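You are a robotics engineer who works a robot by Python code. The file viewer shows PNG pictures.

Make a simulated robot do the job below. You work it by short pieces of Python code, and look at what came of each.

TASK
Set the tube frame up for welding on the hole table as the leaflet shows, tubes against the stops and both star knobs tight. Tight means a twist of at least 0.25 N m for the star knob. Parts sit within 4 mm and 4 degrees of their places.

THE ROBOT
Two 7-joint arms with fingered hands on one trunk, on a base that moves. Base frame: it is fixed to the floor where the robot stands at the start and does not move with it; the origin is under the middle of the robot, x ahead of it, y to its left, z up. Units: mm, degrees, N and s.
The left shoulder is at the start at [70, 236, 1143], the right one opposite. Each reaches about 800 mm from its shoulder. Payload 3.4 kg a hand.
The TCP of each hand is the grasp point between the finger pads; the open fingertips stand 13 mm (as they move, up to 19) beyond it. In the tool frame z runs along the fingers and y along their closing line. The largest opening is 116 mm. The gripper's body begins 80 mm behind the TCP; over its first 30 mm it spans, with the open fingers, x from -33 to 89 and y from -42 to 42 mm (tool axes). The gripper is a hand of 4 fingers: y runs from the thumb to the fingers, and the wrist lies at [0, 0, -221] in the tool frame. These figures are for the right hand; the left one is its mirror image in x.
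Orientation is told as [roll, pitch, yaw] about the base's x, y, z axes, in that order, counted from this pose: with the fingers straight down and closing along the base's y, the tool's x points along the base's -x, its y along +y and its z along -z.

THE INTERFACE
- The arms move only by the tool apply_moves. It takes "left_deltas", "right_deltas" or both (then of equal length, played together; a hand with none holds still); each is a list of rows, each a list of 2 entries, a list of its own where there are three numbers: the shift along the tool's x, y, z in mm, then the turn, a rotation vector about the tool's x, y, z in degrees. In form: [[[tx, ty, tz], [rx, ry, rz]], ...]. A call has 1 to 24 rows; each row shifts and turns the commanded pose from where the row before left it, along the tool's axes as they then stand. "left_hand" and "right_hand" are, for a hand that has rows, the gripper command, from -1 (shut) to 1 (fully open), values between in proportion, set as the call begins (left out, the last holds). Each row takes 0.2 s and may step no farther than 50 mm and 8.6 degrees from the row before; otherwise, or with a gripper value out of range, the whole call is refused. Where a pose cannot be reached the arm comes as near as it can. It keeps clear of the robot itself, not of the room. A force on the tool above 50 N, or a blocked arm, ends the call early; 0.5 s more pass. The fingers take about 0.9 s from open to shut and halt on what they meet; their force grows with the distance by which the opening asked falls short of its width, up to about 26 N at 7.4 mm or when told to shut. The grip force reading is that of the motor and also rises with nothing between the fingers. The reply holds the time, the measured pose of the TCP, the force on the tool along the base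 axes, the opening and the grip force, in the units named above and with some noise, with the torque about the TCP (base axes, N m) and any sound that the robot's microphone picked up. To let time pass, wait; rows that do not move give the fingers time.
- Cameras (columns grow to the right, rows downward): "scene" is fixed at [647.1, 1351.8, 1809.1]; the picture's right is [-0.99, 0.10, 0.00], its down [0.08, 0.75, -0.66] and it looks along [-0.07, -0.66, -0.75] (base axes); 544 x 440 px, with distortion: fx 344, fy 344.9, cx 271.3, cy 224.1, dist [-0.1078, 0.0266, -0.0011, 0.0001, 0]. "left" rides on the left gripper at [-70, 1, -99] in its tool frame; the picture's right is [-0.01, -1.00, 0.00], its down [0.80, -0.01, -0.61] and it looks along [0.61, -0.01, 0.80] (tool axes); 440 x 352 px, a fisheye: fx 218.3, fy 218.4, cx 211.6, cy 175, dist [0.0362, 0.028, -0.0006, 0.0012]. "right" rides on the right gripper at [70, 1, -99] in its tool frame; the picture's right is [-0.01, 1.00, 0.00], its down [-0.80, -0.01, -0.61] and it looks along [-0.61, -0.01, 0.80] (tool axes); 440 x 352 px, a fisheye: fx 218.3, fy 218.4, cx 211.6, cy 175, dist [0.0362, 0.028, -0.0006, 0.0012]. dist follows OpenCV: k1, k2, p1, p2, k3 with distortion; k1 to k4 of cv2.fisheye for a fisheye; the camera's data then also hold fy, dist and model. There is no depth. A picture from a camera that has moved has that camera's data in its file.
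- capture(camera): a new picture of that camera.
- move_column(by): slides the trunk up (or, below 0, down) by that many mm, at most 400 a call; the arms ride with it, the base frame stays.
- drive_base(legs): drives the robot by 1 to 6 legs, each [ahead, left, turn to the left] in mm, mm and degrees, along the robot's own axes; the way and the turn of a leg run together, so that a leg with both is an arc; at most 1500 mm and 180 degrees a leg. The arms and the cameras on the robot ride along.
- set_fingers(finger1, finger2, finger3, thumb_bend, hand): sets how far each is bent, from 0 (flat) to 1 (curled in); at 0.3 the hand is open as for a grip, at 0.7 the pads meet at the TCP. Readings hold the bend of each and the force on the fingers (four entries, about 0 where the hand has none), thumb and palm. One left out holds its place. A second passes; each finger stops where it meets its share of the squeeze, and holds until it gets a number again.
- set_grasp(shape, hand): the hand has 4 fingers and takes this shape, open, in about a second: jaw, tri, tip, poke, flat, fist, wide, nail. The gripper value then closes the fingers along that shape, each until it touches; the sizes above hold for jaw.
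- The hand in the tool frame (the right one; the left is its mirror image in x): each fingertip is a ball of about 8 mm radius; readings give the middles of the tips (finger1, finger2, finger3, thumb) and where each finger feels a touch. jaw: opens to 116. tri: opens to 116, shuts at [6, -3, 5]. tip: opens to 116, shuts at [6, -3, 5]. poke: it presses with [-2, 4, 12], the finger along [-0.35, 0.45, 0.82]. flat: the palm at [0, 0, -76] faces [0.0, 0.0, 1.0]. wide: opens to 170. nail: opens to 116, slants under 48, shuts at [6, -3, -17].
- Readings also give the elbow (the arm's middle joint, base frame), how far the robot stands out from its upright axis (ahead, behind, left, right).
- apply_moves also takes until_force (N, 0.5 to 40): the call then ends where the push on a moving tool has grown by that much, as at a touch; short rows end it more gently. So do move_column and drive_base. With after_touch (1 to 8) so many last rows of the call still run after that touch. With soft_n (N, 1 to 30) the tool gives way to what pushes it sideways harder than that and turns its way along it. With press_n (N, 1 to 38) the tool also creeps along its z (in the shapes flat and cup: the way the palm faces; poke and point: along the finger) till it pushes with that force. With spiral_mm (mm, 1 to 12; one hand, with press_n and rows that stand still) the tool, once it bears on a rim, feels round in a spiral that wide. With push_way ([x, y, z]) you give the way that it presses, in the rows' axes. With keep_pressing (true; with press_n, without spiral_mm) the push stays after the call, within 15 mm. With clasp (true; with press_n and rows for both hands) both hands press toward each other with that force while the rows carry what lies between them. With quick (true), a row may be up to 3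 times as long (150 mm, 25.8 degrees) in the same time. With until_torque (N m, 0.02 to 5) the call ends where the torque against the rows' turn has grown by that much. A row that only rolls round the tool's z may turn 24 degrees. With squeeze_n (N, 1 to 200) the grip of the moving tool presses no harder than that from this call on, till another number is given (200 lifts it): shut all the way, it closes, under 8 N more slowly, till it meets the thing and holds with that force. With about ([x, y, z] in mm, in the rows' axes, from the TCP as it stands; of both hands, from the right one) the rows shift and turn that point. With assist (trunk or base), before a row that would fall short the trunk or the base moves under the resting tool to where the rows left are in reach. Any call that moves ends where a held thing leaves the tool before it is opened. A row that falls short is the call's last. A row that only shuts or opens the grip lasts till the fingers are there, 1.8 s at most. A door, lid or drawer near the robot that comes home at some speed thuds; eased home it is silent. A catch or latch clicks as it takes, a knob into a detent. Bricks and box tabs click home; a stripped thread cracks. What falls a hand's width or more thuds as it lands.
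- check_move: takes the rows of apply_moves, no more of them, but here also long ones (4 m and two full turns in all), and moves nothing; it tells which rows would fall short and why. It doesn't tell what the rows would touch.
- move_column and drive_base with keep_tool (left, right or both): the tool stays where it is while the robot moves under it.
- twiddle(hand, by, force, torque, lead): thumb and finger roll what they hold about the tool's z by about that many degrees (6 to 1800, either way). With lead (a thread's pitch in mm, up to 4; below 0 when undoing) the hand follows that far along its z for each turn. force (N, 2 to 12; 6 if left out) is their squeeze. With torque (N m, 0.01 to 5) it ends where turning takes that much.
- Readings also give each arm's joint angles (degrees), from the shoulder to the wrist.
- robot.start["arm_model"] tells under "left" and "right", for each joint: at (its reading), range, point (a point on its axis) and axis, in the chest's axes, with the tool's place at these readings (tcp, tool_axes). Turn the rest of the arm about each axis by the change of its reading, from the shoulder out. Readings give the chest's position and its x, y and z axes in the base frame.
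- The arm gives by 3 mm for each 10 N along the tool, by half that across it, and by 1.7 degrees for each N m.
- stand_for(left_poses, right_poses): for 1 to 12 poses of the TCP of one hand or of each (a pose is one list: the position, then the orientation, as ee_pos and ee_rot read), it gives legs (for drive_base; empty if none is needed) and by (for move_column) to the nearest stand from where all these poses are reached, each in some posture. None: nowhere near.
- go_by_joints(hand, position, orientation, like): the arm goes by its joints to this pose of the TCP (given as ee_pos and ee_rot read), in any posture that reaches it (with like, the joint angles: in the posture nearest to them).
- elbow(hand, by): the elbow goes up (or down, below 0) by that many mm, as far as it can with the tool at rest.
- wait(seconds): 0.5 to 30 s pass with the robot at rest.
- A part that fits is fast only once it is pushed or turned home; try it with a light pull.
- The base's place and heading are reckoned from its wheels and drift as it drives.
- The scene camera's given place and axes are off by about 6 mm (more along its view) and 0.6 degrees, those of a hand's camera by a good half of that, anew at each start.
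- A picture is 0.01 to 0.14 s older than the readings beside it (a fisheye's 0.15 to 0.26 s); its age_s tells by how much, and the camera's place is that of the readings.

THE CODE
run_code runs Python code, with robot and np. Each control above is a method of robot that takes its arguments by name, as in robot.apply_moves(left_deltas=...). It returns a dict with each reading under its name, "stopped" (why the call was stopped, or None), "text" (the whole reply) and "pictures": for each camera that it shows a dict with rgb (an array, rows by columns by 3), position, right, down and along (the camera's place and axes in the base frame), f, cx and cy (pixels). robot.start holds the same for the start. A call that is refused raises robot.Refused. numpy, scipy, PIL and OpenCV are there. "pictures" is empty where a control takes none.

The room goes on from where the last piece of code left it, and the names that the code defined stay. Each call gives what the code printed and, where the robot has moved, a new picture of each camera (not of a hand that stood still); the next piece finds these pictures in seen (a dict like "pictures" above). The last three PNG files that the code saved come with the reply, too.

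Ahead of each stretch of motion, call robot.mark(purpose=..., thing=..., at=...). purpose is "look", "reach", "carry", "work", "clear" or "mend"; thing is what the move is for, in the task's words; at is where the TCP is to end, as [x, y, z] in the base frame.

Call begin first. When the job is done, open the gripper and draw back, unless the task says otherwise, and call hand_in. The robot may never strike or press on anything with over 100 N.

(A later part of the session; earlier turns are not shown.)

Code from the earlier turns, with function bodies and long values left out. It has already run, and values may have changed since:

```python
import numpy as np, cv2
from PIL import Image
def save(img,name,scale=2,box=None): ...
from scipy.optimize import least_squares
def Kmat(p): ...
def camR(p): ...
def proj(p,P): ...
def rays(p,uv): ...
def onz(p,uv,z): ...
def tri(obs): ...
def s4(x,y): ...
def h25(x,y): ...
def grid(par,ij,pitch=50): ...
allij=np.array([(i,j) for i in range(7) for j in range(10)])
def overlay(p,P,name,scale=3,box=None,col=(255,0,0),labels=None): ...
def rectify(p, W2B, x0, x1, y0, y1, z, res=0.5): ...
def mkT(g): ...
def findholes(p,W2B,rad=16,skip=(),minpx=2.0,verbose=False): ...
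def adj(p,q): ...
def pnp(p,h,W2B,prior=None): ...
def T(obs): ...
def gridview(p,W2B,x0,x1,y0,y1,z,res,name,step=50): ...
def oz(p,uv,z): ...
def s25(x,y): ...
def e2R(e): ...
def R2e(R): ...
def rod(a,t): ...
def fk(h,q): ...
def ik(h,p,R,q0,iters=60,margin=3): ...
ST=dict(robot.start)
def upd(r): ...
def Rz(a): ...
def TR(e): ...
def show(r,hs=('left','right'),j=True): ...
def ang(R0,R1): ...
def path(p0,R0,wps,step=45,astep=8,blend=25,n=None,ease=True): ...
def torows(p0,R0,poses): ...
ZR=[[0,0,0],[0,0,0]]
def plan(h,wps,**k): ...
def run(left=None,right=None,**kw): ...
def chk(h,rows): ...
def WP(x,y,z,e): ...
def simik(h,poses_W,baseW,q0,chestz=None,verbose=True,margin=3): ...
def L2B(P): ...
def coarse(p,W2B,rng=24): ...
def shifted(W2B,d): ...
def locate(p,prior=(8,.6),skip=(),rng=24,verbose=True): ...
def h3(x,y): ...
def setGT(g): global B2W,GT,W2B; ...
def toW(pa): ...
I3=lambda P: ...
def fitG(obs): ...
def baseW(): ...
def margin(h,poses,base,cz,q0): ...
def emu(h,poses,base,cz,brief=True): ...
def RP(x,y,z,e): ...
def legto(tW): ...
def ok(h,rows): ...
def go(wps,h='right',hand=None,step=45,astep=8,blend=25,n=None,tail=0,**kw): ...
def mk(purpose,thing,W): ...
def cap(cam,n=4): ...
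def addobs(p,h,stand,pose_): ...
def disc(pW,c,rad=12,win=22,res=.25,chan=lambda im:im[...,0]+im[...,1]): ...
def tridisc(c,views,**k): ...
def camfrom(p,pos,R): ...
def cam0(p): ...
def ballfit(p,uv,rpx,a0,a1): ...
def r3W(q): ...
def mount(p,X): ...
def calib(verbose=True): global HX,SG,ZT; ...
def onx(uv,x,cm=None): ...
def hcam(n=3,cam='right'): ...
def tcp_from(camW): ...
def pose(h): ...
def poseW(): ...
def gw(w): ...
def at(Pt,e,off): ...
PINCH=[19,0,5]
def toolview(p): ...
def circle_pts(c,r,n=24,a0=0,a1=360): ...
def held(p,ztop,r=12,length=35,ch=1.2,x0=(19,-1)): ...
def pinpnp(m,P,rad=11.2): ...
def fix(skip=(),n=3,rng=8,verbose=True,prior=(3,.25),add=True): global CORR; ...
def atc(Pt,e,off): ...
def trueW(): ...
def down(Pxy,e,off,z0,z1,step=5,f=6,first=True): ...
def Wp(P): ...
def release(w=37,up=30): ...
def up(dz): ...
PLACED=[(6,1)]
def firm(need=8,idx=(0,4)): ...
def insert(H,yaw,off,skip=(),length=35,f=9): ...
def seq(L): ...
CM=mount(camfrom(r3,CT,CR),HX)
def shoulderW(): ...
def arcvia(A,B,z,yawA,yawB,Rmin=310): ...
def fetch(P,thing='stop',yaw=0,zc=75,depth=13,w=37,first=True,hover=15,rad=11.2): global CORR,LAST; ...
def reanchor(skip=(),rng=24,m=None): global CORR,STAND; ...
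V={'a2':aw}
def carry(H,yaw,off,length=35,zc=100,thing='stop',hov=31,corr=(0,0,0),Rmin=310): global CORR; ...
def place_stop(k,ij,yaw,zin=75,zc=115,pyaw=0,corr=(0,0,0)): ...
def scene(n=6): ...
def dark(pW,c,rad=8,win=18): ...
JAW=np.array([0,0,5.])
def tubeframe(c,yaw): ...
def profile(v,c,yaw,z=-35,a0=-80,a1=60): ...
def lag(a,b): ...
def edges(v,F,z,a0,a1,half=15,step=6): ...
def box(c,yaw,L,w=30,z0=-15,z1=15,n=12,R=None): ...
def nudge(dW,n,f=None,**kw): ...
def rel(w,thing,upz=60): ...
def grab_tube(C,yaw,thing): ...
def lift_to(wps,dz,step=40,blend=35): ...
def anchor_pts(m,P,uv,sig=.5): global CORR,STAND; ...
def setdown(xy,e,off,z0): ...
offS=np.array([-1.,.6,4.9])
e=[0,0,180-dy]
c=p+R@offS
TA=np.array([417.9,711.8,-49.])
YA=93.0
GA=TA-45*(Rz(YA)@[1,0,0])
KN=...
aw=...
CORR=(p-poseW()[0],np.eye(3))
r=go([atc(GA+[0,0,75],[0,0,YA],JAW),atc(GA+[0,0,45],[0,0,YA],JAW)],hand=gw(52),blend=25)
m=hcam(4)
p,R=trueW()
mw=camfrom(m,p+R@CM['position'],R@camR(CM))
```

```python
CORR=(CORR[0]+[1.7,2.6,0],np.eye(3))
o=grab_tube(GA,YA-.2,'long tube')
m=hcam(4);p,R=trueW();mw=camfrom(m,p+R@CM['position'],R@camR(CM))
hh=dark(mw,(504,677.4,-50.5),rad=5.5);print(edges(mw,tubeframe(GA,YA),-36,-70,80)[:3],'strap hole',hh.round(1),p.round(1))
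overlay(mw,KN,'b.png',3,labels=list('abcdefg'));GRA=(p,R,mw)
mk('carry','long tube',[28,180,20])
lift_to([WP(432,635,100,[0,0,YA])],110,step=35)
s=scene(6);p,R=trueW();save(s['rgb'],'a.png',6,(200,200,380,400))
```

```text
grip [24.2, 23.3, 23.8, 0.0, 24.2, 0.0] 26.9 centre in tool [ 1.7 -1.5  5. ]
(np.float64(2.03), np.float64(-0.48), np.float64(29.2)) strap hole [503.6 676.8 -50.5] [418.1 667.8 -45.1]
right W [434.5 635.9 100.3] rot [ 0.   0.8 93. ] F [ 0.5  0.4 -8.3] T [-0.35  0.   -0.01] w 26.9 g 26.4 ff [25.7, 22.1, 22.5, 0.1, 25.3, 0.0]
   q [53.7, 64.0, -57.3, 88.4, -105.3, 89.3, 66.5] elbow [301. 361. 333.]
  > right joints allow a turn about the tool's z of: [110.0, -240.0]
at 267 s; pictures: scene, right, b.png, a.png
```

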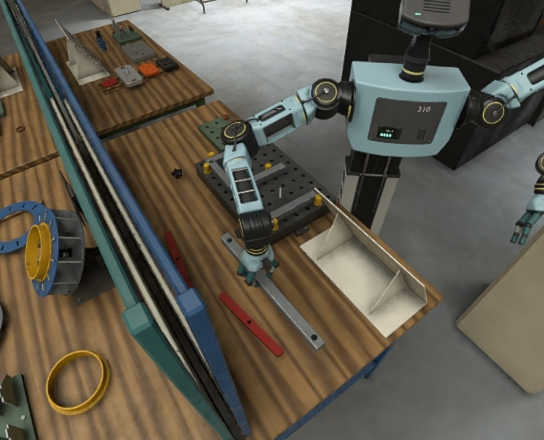

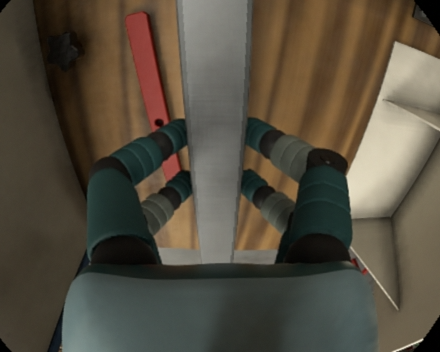

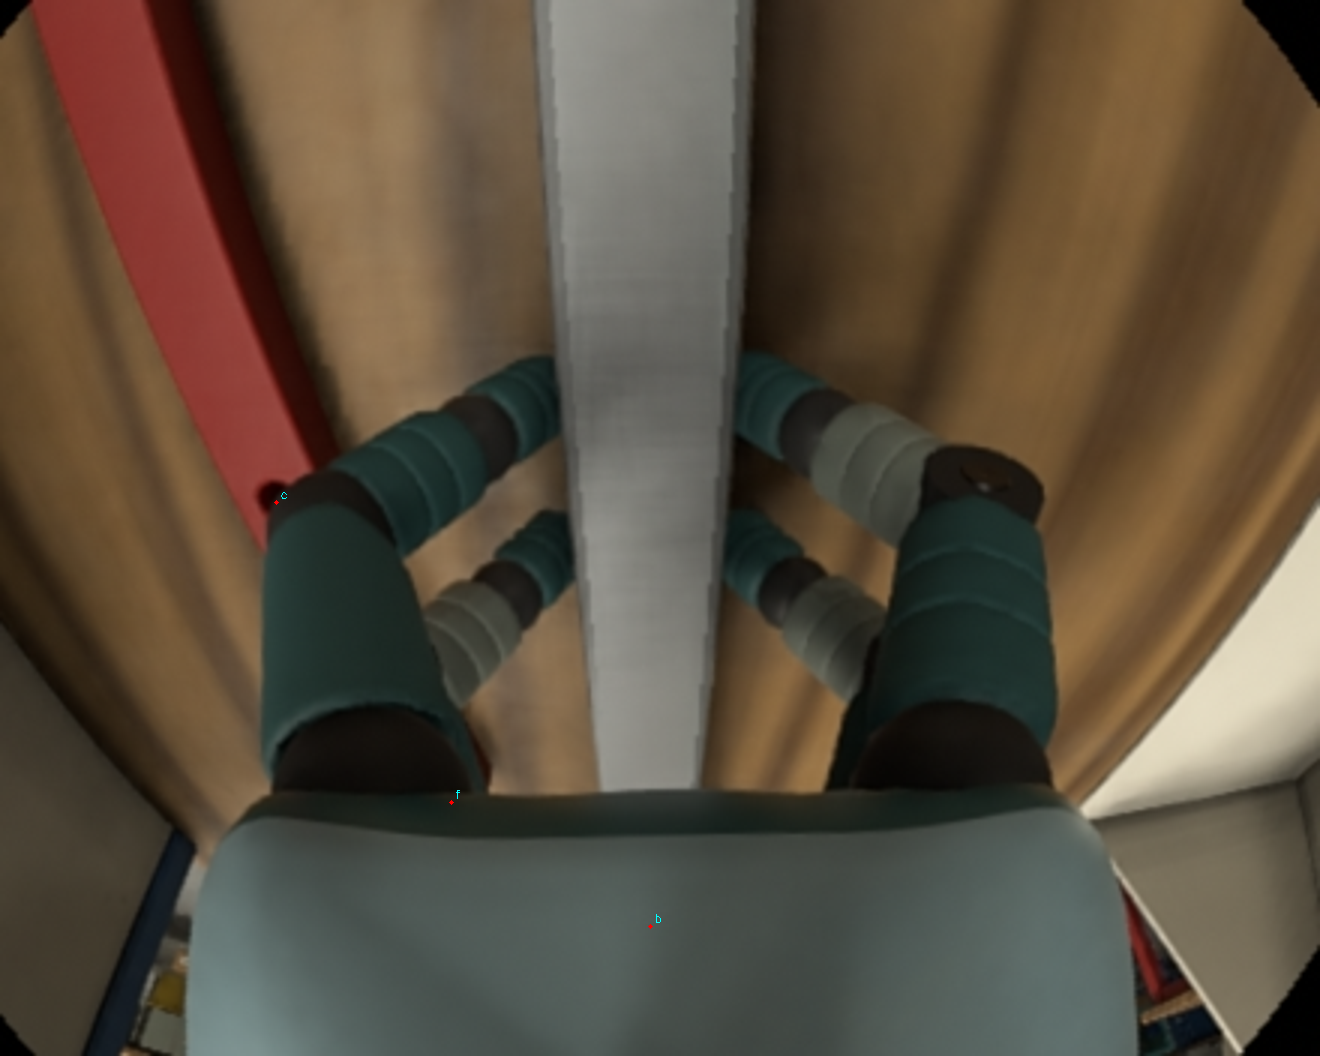

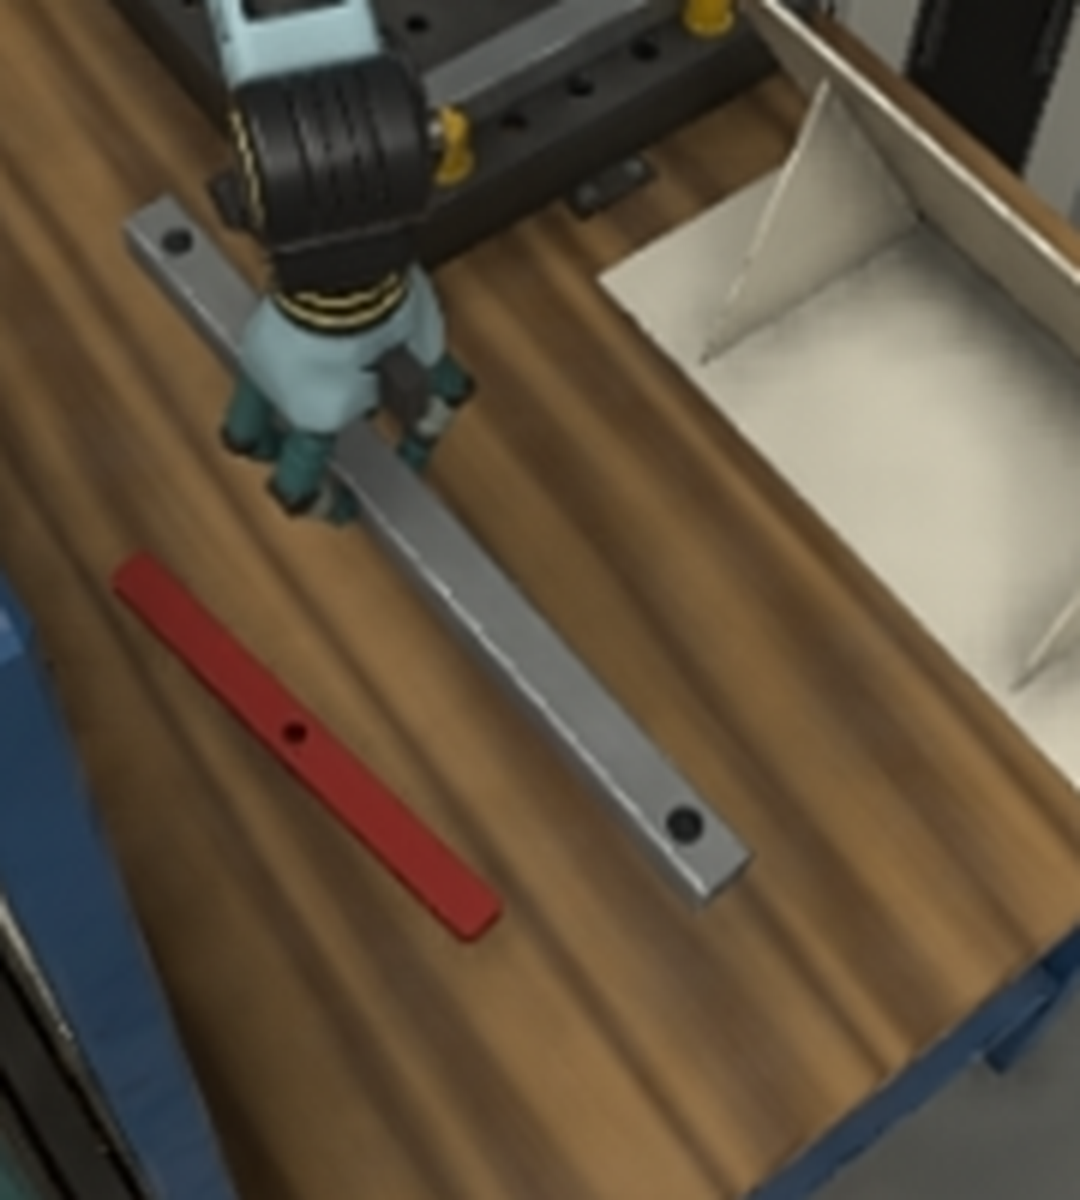

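```python
def widthfit(m,ztop):
    E=edges(toolview(m),I3,ztop,-90,80);pts=E[3];f=least_squares(lambda q:q[0]+q[1]*pts[:,0]-pts[:,2],[29,0],loss='cauchy',f_scale=.2).x
    return E[:2],f.round(4)
m=hcam(4);print(widthfit(GRA[2],-8),widthfit(m,-8))
def holes_in_hand(s,p,R,x0,tilt0=0,y0=0,dy=0):
    out=[]
    for a in(185,-185):
        c=p+R@np.array([x0+a,y0,-10-np.tan(np.radians(tilt0))*(x0+a)]);out.append(proj(s,dark(s,c))[0])
    uv=np.array(out)
    def P(q): return np.array([p+R@np.array([(q[0]+a)*np.cos(np.radians(q[1])),y0+np.radians(dy)*(q[0]+a),-10-np.sin(np.radians(q[1]))*(q[0]+a)]) for a in(185,-185)])
    f=least_squares(lambda q:(proj(s,P(q))-uv).ravel(),[x0,tilt0]);return f.x.round(2),f.fun.round(2),P(f.x).round(1)
print(holes_in_hand(s,p,R,-43,1.5,.3,.6))
```

```text
((np.float64(-0.13), np.float64(0.08)), array([2.94456e+01, 1.80000e-03])) ((np.float64(-0.88), np.float64(-0.08)), array([2.68895e+01, 1.50000e-02]))
(array([-43.47,   1.74]), array([ 1.17,  0.13, -0.87, -0.04]), array([[441.9, 497.4, 117.1],
       [426.2, 866.7, 100.7]]))
at 267 s; pictures: none, as the robot has not moved
```

```python
leg=legto((-338,352,15));print(leg)
r=upd(robot.drive_base(legs=[leg]));show(r);print(baseW())
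m=hcam(4);overlay(toW(m),np.vstack([np.c_[allij*50.,np.zeros(70)]]),'a.png',3,labels=[f'{i}{j}' for i,j in allij])
```

```text
[np.float64(-218.6), np.float64(-62.0), np.float64(-34.6)]
left W [-74.6 838.1 172.6] rot [  0.4 -44.2  13.5] F [-0.1  0.6 -0.1] T [ 0.    0.   -0.03] w 115.7 g 0.1 ff [0.0, 0.0, 0.0, 0.0, 0.1, 0.1]
   q [20.6, 133.7, -63.4, 144.1, -14.3, -15.1, -148.3] elbow [-420.  797.  571.]
right W [238.6  85.7  99.6] rot [ 0.2  0.3 57.3] F [  0.5  -0.2 -10. ] T [-0.34  0.22  0.  ] w 26.9 g 25.8 ff [25.6, 21.5, 22.1, 0.0, 24.8, 0.0]
   q [53.6, 64.1, -57.2, 88.3, -105.0, 88.9, 66.3] elbow [-34. -61. 336.]
[-328.30541293  353.54451914   13.8768936 ]
at 270 s; pictures: scene, right, left, a.png
```

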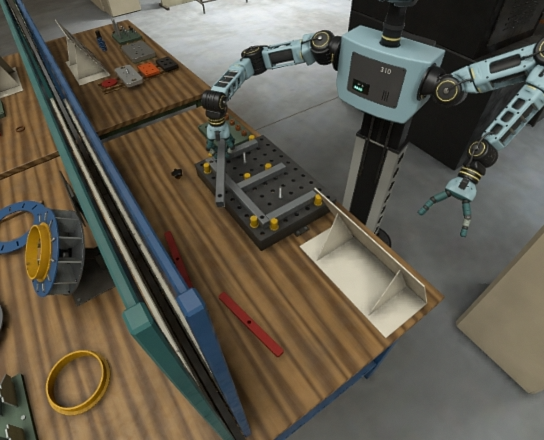

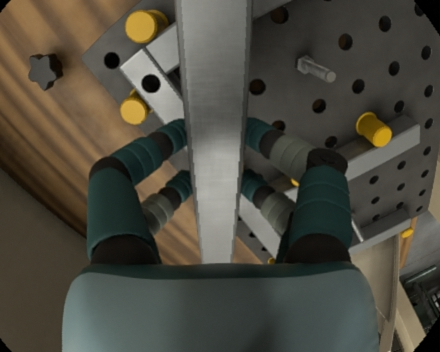

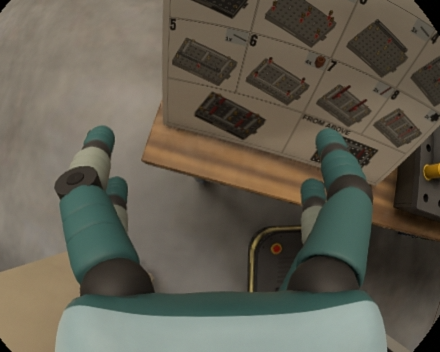

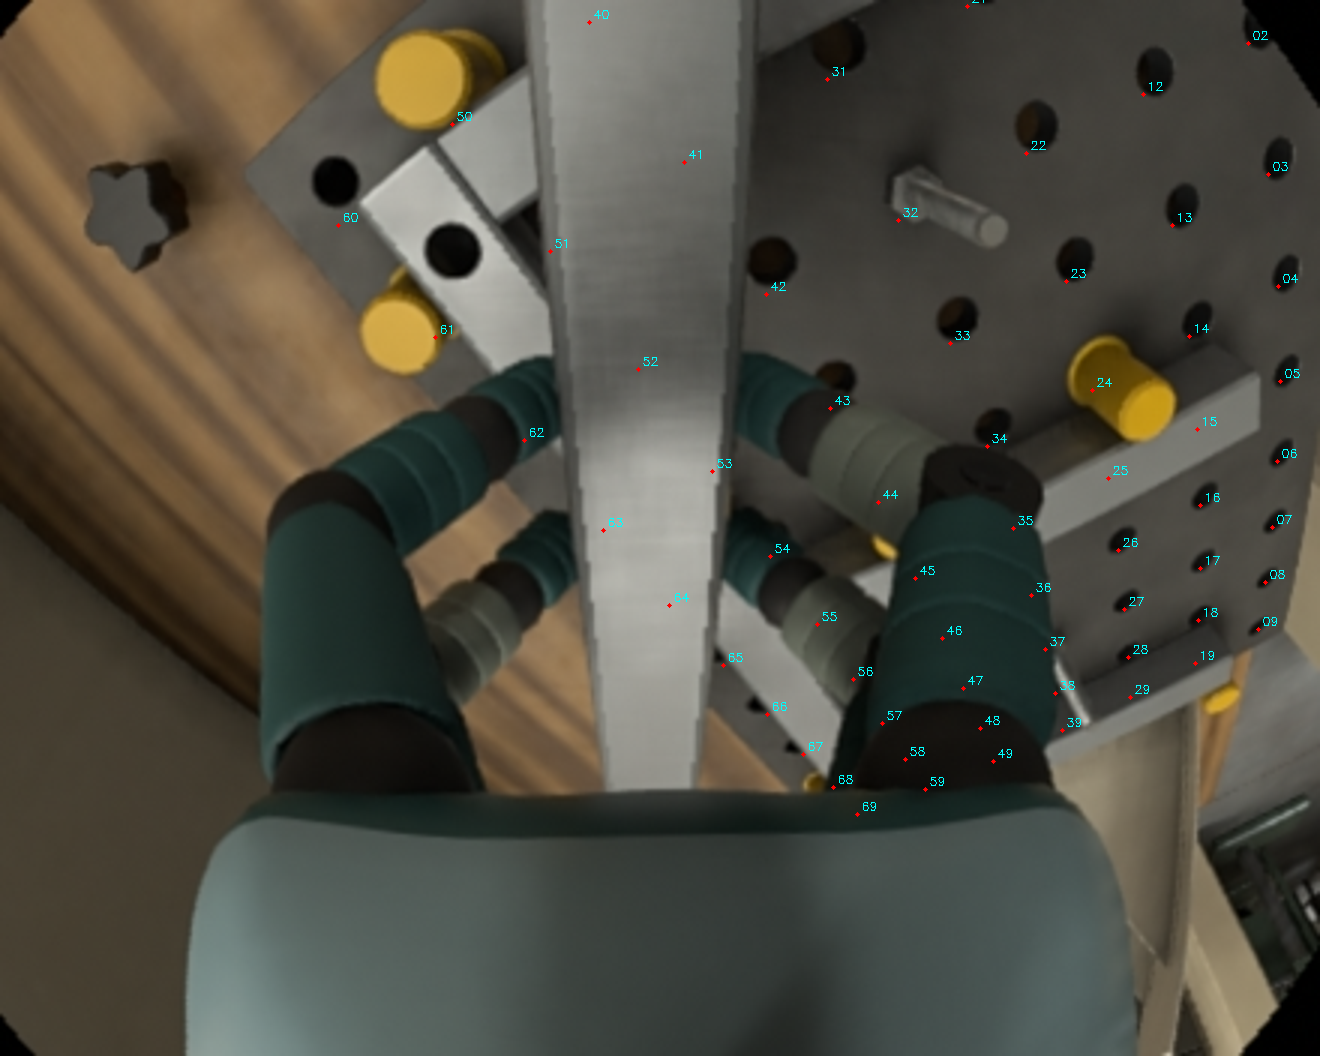

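```python
m,aw=reanchor(skip=PLACED,m=m);V['C0']=aw
p,R=tcp_from(aw);print(p.round(1),R2e(R).round(2))
def tubetilt(m,a=(-85,-70,-55,-40,45,60,75)):
    # apparent width of the outline (outer edges) at nominal top height -> height of the top along x
    v=toolview(m);im=v['rgb'].astype(float);out=[]
    st=rectify(v,I3,-100,85,-25,25,-8,.15);return st
a=tubetilt(m);b=tubetilt(GRA[2]);Image.fromarray(np.hstack([a,b])).save('a.png')
s=scene(8);print(holes_in_hand(s,p,R,-43,5,0,.2))
P=[p+R@np.array([x,y,-10-np.tan(np.radians(5))*x]) for x in(-43.5+212,-43.5+185,-43.5-185,-43.5-212) for y in(-15,0,15)]
overlay(s,np.array(P),'b.png',8,(180,100,290,225))
```

```text
holes 20 coarse (-3, -6) dpos(W) [ 8.5   8.72 -0.25] drot(W) [0.02 0.03 1.29] rms 0.13
shift [-5.63 -8.17 -1.27  0.06]
base [-327.1  350.4   15.2]
[245.7  95.3  99.3] [ 0.25  0.25 58.55]
(array([-39.44,   5.74]), array([ 1.64, -0.07,  0.12,  0.1 ]), array([[169.8, -28. , 124.5],
       [362.8, 285.4,  85.9]]))
at 270 s; pictures: a.png, b.png
```

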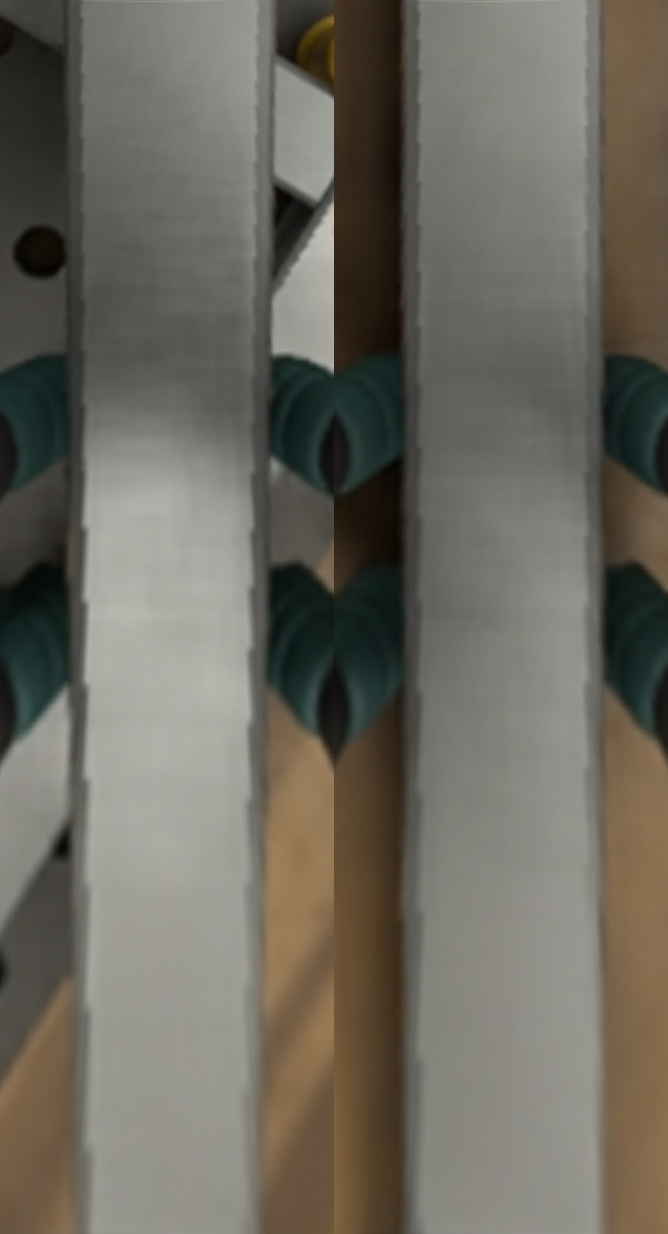

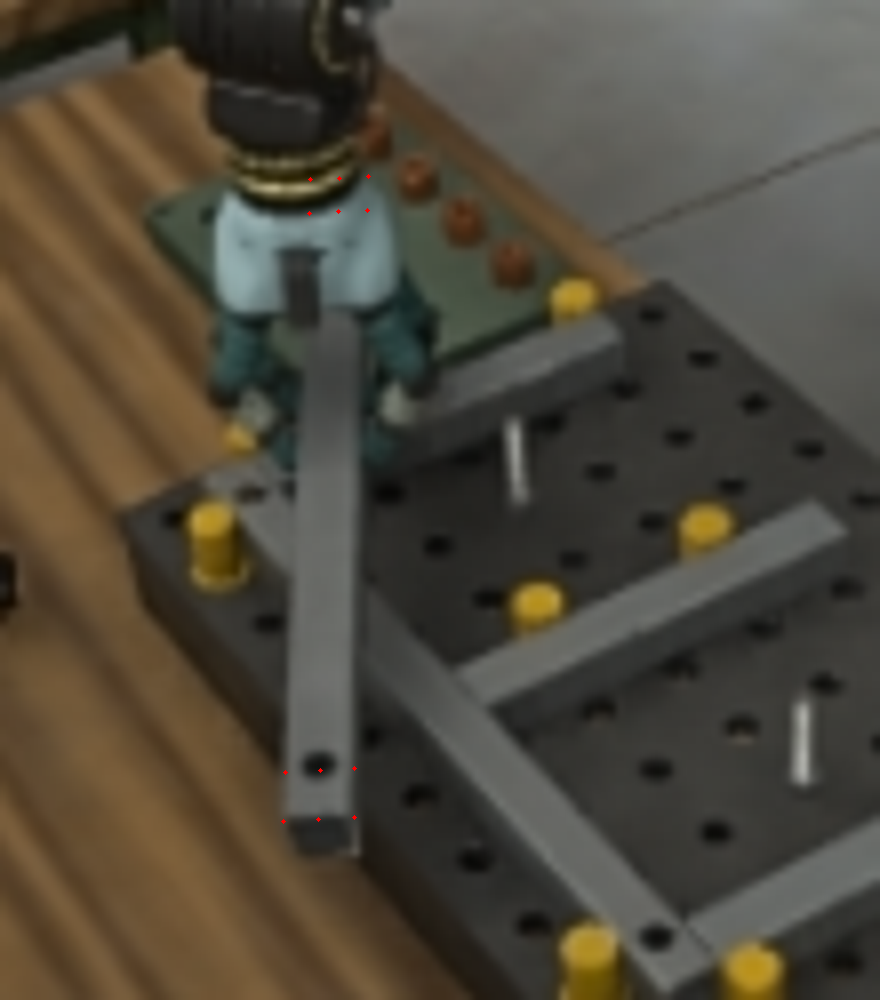

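```python
tilt=4.5;offA=np.array([-43.5,0,5+43.5*np.tan(np.radians(tilt))]);e=[0,-tilt,90.1]
r=go([WP(205,110,108,[0,-tilt,66]),atc([45,220,100],e,offA),atc([20,224,80],e,offA),atc([20,224,54],e,offA)],blend=25);show(r,['right'])
m,aw,p,R=fix(skip=PLACED);c=p+R@offA;print(c.round(1))
s=scene(8);print(holes_in_hand(s,p,R,-43.5,5,0,.2))
a=tubetilt(m);Image.fromarray(np.hstack([a,b])).save('a.png')
overlay(s,box(c,90,424),'b.png',8,(225,105,345,225))
```

```text
right W [ 17.9 176.9  58.3] rot [-0.7 -4.4 90.1] F [-0.5 -0.5 -8.8] T [-0.4  -0.02 -0.01] w 26.9 g 25.5 ff [25.4, 21.8, 22.8, 0.0, 24.4, 0.1]
   q [33.6, 84.0, -63.9, 140.1, -116.4, 70.8, 73.2] elbow [ -93. -111.  368.]
  > right joints allow a turn about the tool's z of: [100.0, -240.0]
holes 8 coarse (-3, -3) dpos(W) [3.02 2.87 1.38] drot(W) [-0.1   0.13  0.12] rms 0.265
true [ 20.54 179.64  59.55] [-0.52 -4.28 90.22] corr [2.62 2.69 1.25]
[ 20.5 223.6  54.4]
(array([-46.58,   5.85]), array([ 0.41, -0.17, -0.1 , -0.11]), array([[ 20.4,  40.5,  73.3],
       [ 20.6, 410.4,  63.2]]))
at 272 s; pictures: scene, right, a.png, b.png
```

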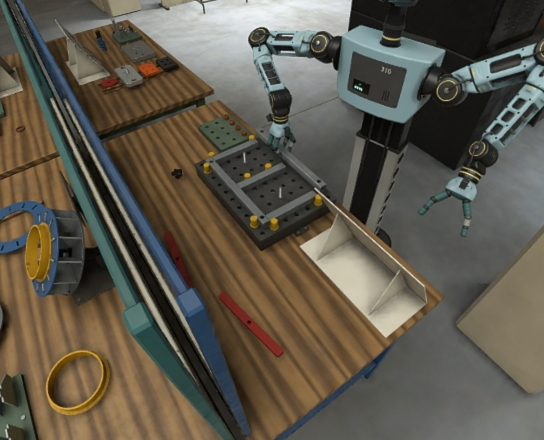

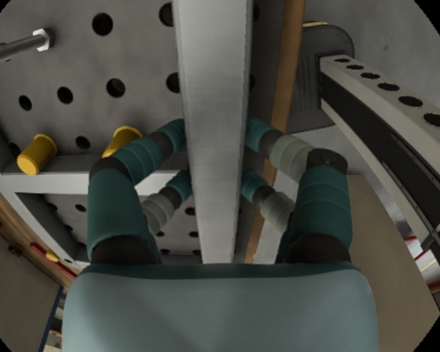

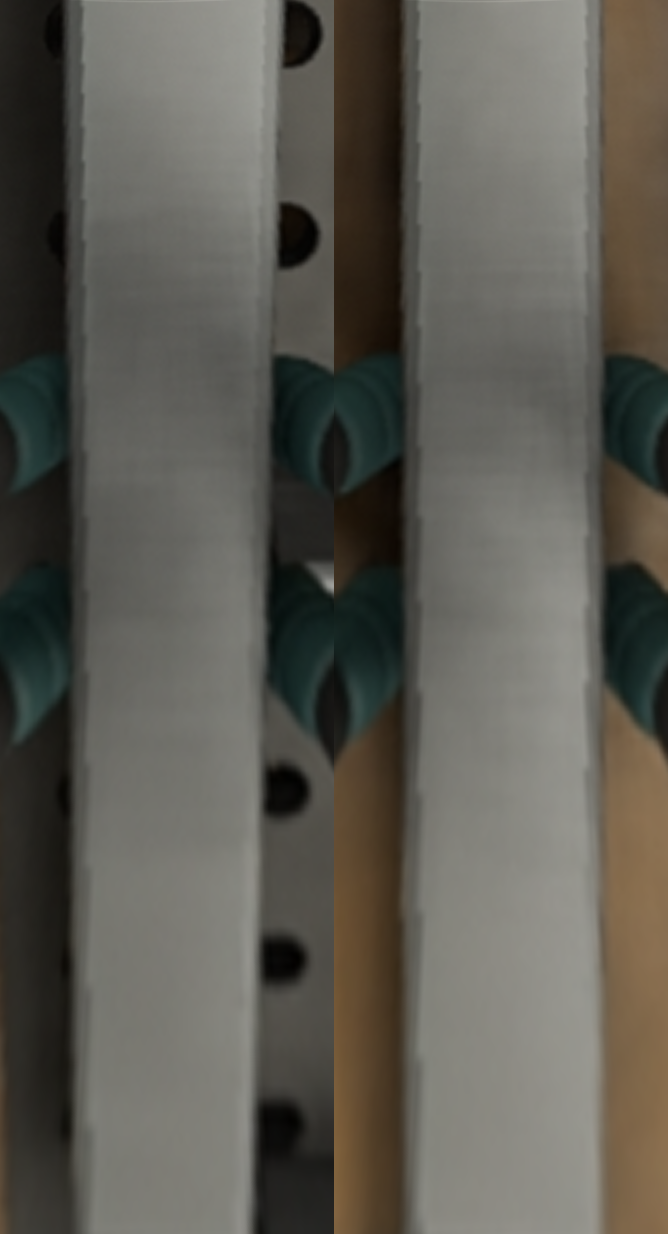

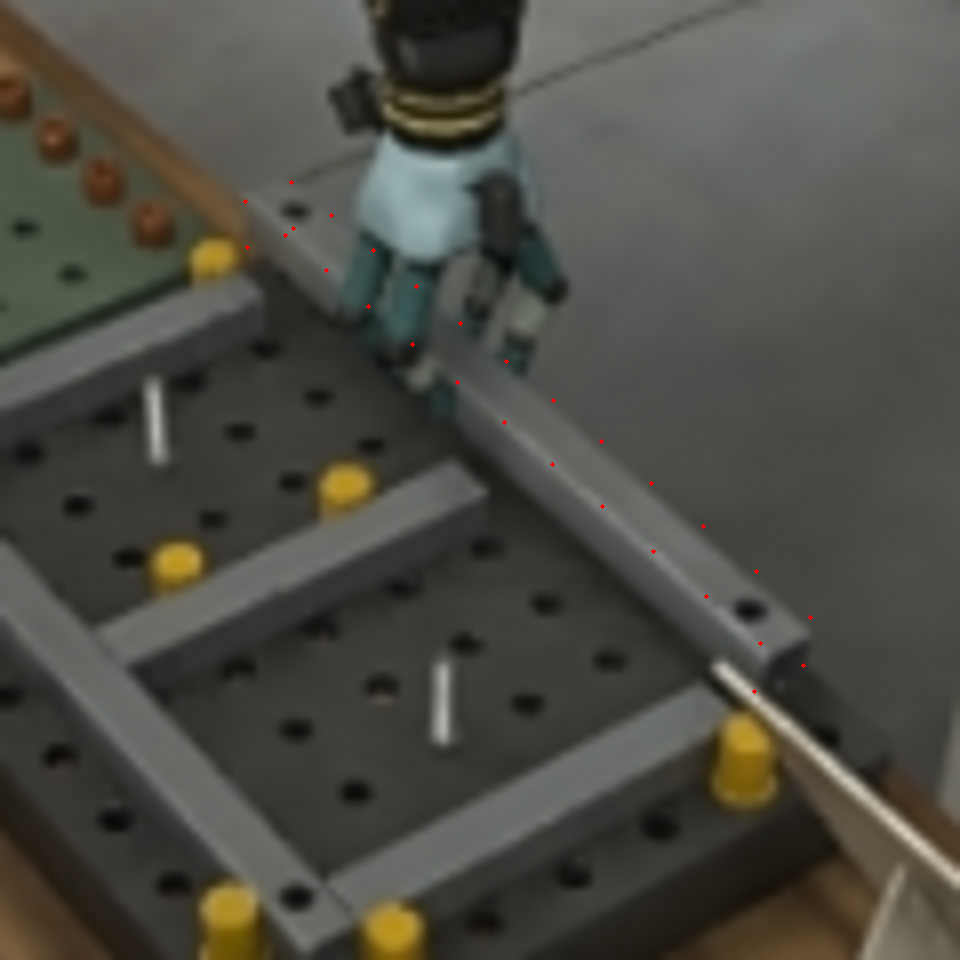

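```python
e=[0,-5.7,90.1];o=np.array([0,0,5.])
r=down([21,179.8],e,o,50,13.5,step=5,f=6);show(r,['right'])
m,aw,p,R=fix(skip=PLACED);print((p+R@o).round(1),edges(aw,tubeframe([21,180],90),28,-80,90)[:3])
s=scene(8);print(dark(s,(21,40,30)).round(1),dark(s,(21,410,30)).round(1))
gridview(s,I3,-30,320,-30,480,30,.42,'b.png',step=25)
```

```text
right W [ 19.2 178.3  19.2] rot [-0.  -6.  89.9] F [ 0.2 -1.5 -6.1] T [-0.26  0.02 -0.07] w 27.0 g 25.7 ff [26.2, 21.6, 24.0, 0.1, 24.9, 0.0]
   q [29.8, 81.2, -66.8, 134.8, -120.9, 65.0, 71.8] elbow [ -93. -107.  352.]
  > right joints allow a turn about the tool's z of: [100.0, -240.0]
holes 7 coarse (-4, -3) dpos(W) [2.56 2.46 0.68] drot(W) [-0.08  0.1   0.18] rms 0.075
true [ 21.3  180.67  19.73] [ 8.000e-02 -5.950e+00  9.009e+01] corr [2.12 2.32 0.57]
[ 21.3 181.2  14.8] (np.float64(-0.6), np.float64(0.56), np.float64(29.4))
[22.3 40.8 30. ] [ 20.1 411.7  30. ]
at 274 s; pictures: scene, right, b.png
```

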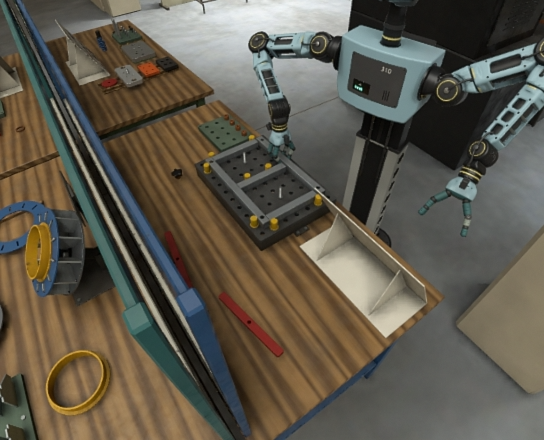

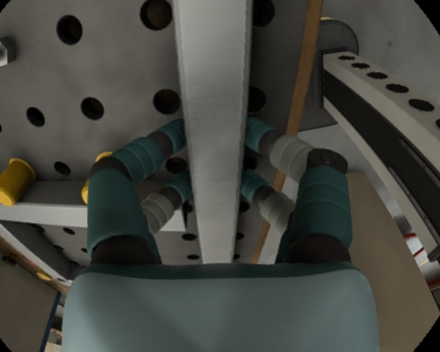

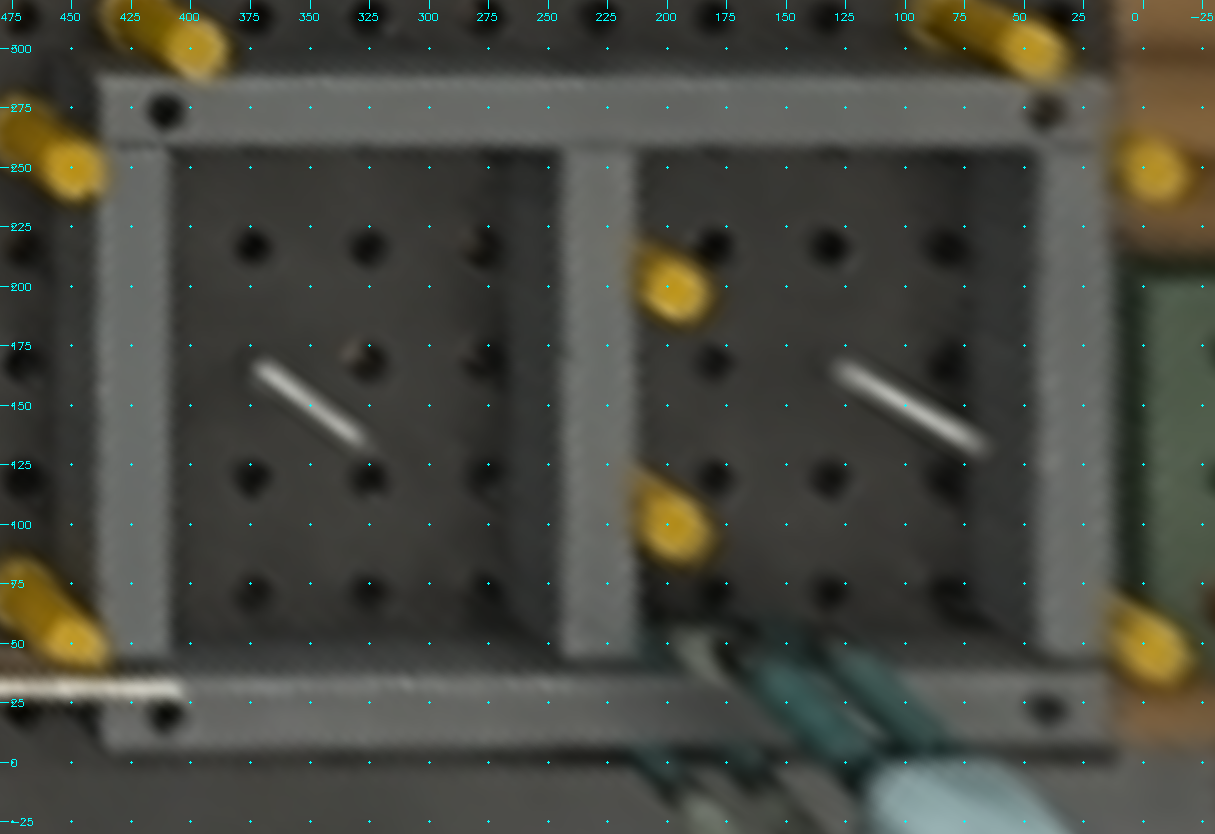

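```python
mk('work','long tube against the short tubes',[29,180,19])
nudge([1.8,-.15,-.25],4,f=12)
nudge([1.,0,0],7,f=11)
m,aw,p,R=fix(skip=PLACED);print((p+R@o).round(1),edges(aw,tubeframe([28.5,180],90),28,-80,90)[:3])
s=scene(8);print(dark(s,(28.5,40,30)).round(1),dark(s,(28.5,410,30)).round(1),dark(s,(272.5,41,30)).round(1),dark(s,(272.5,411,30)).round(1))
gridview(s,I3,-30,320,-30,480,30,.42,'b.png',step=25)
```

```text
None F [-2.8  0.9 -1.1] T [-0.2  -0.01  0.04] p [ 27.5 180.   19.9]
None F [-9.2 -0.2 -2.3] T [-0.23  0.04 -0.17] p [ 29.5 180.4  20.2]
holes 5 coarse (-1, -2) dpos(W) [2.21 1.95 0.  ] drot(W) [-0.07 -0.01  0.04] rms 0.052
true [ 29.6  179.9   19.56] [ 0.19 -6.16 89.82] corr [ 2.17  1.83 -0.09]
[ 29.6 180.4  14.6] (np.float64(-1.27), np.float64(0.03), np.float64(29.3))
[29.9 39.  30. ] [ 20.9 412.2  30. ] [273.4  41.1  30. ] [272.8 410.3  30. ]
at 277 s; pictures: scene, right, b.png
```

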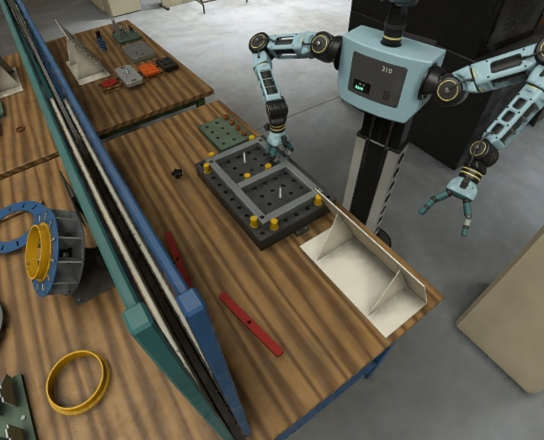

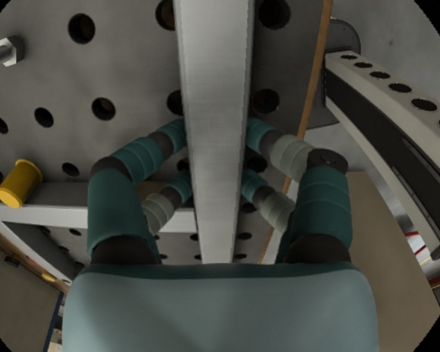

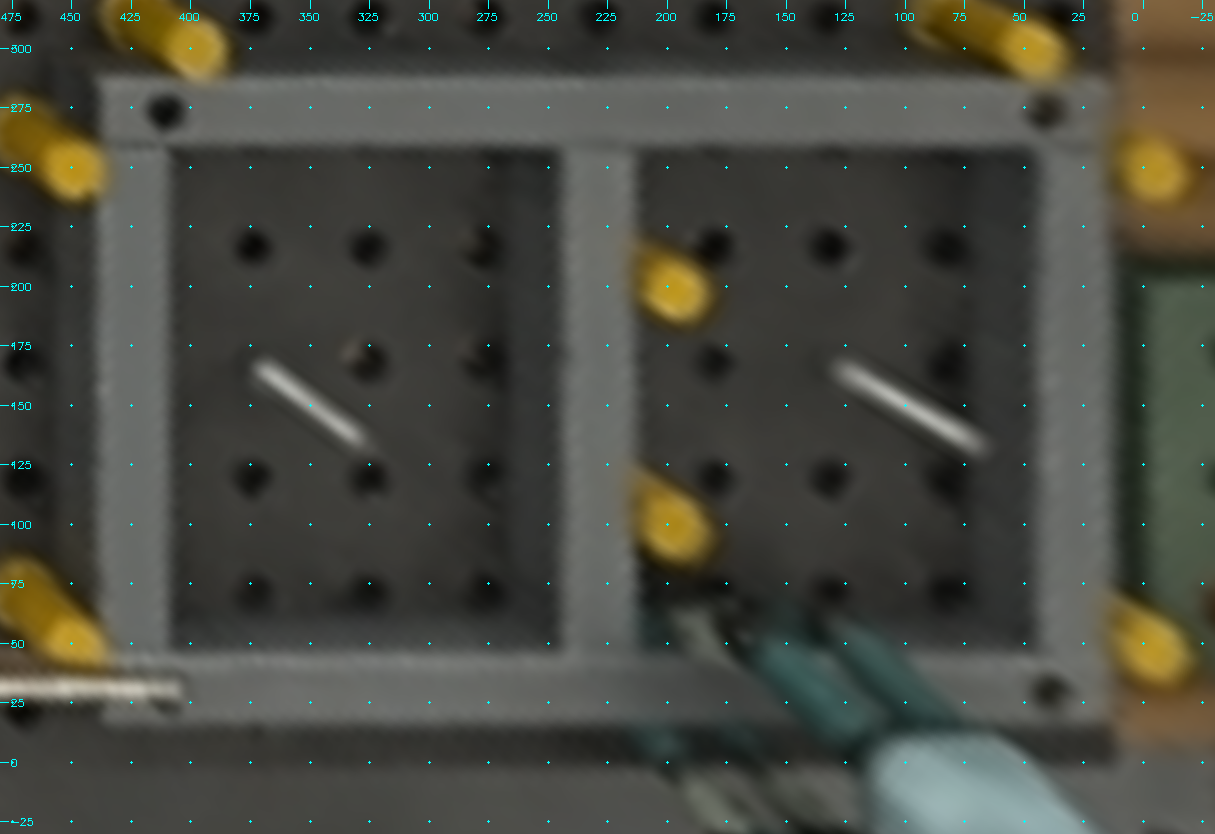

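```python
rel(46,'long tube',70)
BUSH=[np.array([19.5,y,-20.]) for y in(-121,-177,-233,-289)]
mk('reach','bush',BUSH[0]+[-19,0,-3]);CORR=(np.array([2.,2,0]),np.eye(3))
r=go([WP(27,175,85,[0,-3,90]),WP(55,30,85,[0,0,140]),atc(BUSH[0]+[0,0,70],[0,0,192],PINCH),atc(BUSH[0]+[0,0,28],[0,0,192],PINCH)],hand=gw(37),blend=35);show(r,['right'])
m=hcam(4);p,R=trueW();mw=camfrom(m,p+R@CM['position'],R@camR(CM));V['hovBu']=mw
print([disc(mw,b,rad=11.5).round(1) for b in BUSH[:3]],[dark(mw,b,rad=4.5,win=12).round(1) for b in BUSH[:3]])
overlay(mw,np.array(BUSH+[[75.7,-121,-40],[75.7,-177,-40],[50,0,35],[0,0,0],[-5.6,-94.8,-33.3]]),'a.png',3)
s=scene(8);print(dark(s,(29.5,40,30)).round(1))
```

```text
right W [   7.3 -129.8   11.5] rot [  -0.    -0.3 -167.4] F [ 0.2 -0.4  0. ] T [ 0.02  0.05 -0.02] w 37.9 g 0.0 ff [0.1, 0.0, 0.0, 0.0, 0.1, 0.0]
   q [32.8, 113.1, -86.7, 108.8, -82.9, 36.6, -94.9] elbow [-177. -126.  474.]
  > right joints allow a turn about the tool's z of: [270.0, -80.0]
[array([  21. , -121.5,  -20. ]), array([  20.5, -177.4,  -20. ]), array([  20.5, -234.6,  -20. ])] [array([  19.2, -121.7,  -20. ]), array([  23. , -178.7,  -20. ]), array([  19.8, -235.9,  -20. ])]
[29.9 38.9 30. ]
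at 284 s; pictures: scene, right, a.png
```

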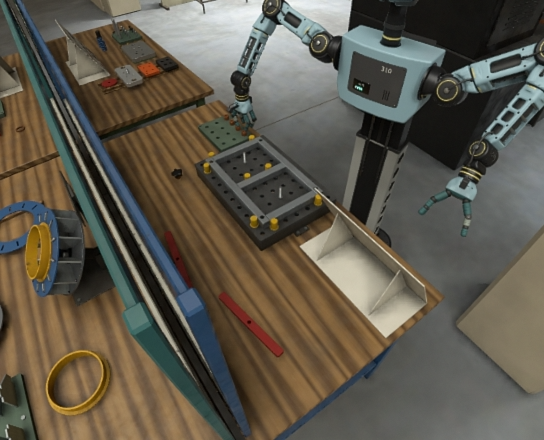

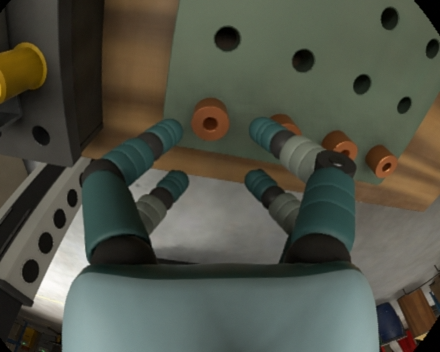

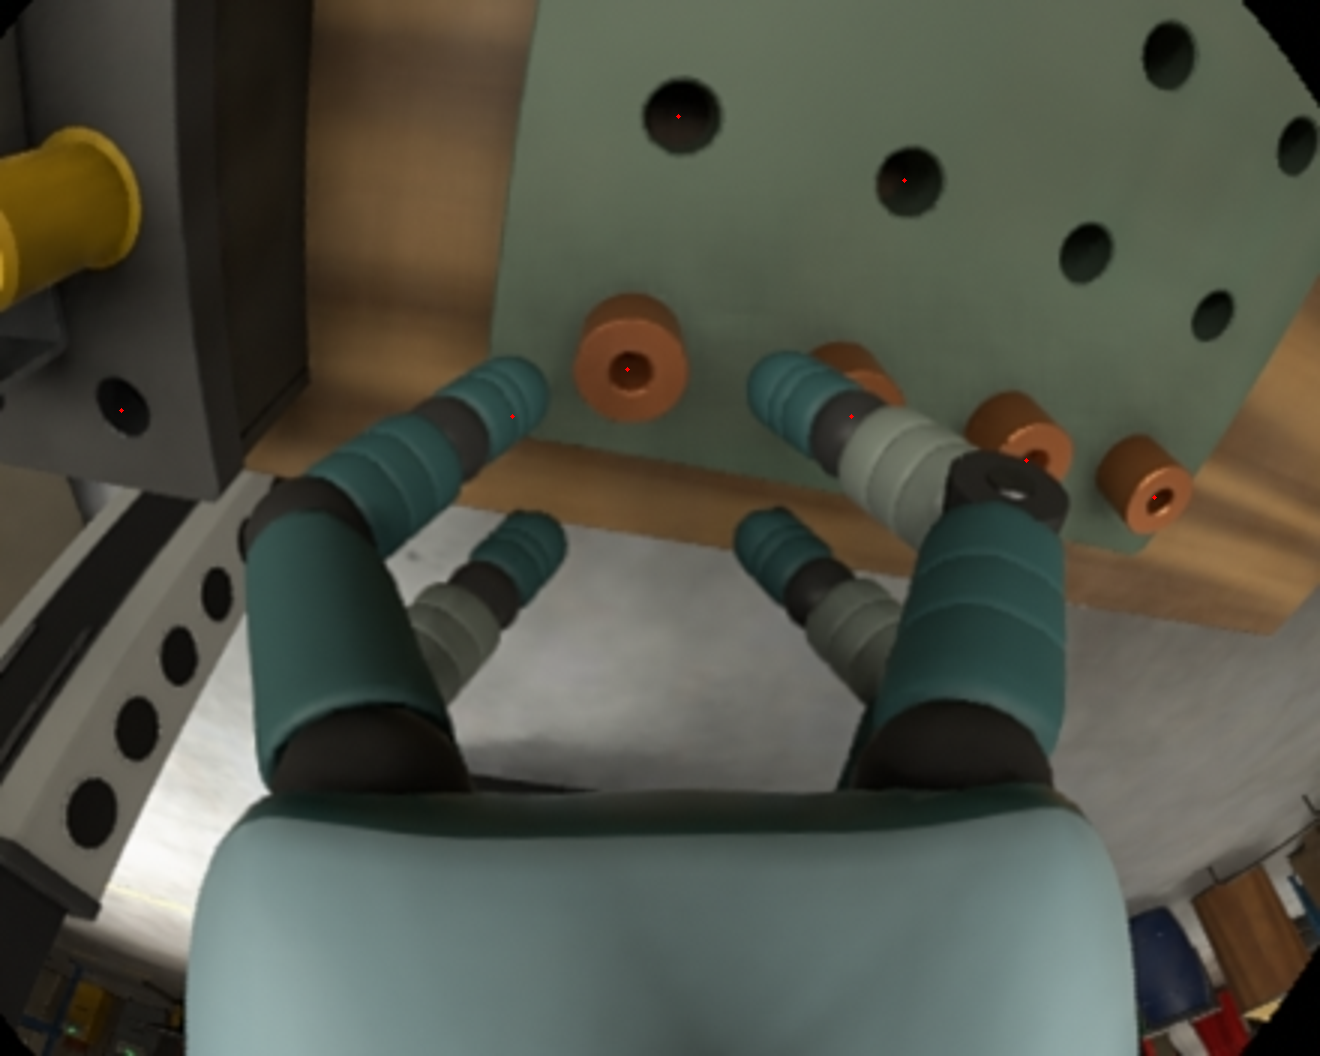

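```python
TRAYH=[np.array([x,y,-40.]) for x in(131.4,75.7) for y in(-121,-177,-233.1,-289.1)]
def trayfix(k):
    global CORR,LAST
    m=hcam(3);LAST=m;p,R=trueW();mw=camfrom(m,p+R@CM['position'],R@camR(CM));pw=mw
    def vis(c):
        q=proj(pw,c)[0];return 15<q[0]<425 and 14<q[1]<112 and np.hypot(q[0]-220,q[1]-176)<245
    for it in range(2):
        P=[c for c in TRAYH if vis(c)];uv=[proj(pw,dark(pw,c,rad=8.5))[0] for c in P]
        P=np.array(P);uv=np.array(uv)
        f=least_squares(lambda q:np.r_[(proj(adj(mw,q),P)-uv).ravel()/.3,q[:3]/3,q[3:]/.2],np.zeros(6),loss='soft_l1');pw=adj(mw,f.x)
    p,R=tcp_from(pw);p0,R0=poseW();CORR=(p-p0,R@R0.T);b=dark(pw,BUSH[k],rad=4.5,win=12)
    print('tray holes',len(P),'rms',np.std(f.fun[:uv.size]*.3).round(2),'corr',CORR[0].round(1),'bore',b.round(1));return b,p,R
def bush_in_hand(m,z):
    v=toolview(m);return dark(v,(19,0,z),rad=4.5,win=12)
def grab_bush(k,yaw,depth=8.5):
    b,p,R=trayfix(k);e=[0,0,yaw]
    assert np.hypot(*(b-BUSH[k])[:2])<2
    r=go([atc(b+[0,0,8],e,PINCH),atc(b-[0,0,depth],e,PINCH)],step=13,blend=5)
    if r['stopped']: show(r,['right']);raise RuntimeError('stopped')
    r=run(right=[ZR]*4,right_hand=-1);firm()
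    b2,p,R=trayfix(k);z=(R.T@(b-p))[2];off=bush_in_hand(LAST,z)
    print('grip',ST['right_finger forces'],ST.get('right_touch'),'top in tool',off.round(1),(R.T@(b2-p)).round(1));return off
off=grab_bush(0,192)
RL=[272.8,410.3,30]
carry(RL,180,off,length=20,zc=108,thing='bush',hov=27,corr=(2,2,0),Rmin=285)
m,aw,p,R=fix(skip=PLACED);o=bush_in_hand(m,off[2]);print(o.round(1),(p+R@(o+[0,0,20])).round(1))
a2=dict(aw);a2['rgb']=np.clip(aw['rgb']*1.3,0,255).astype(np.uint8)
overlay(a2,circle_pts(RL,8),'a.png',9,(170,60,260,170))
```

```text
tray holes 5 rms 0.1 corr [ 2.   2.8 -1.9] bore [  20.  -120.9  -20. ]
tray holes 3 rms 0.02 corr [ 2.7  1.6 -1.1] bore [  19.8 -120.6  -20. ]
grip [20.9, 0.0, 0.0, 0.1, 21.0, 0.0] [[17.9, 14.1, 3.5], None, None, [18.5, -11.9, 3.8]] top in tool [19.5  0.5 -3.8] [19.5  0.5 -3.8]
F [-0.5, -0.2, -1.6] [23.7, 0.0, 0.1, 0.1, 23.7, 0.1] q [64.4, 10.8, -61.9, 54.9, -123.1, 92.4, -37.9]
holes 12 coarse (-3, 0) dpos(W) [4.07 0.   0.62] drot(W) [ 0.08  0.09 -0.1 ] rms 0.218
true [257.71 408.39  76.01] [ -0.24  -0.23 179.88] corr [3.91 0.29 0.73]
[19.7  1.2 -3.8] [277.3 407.3  59.7]
at 294 s; pictures: scene, right, a.png
```

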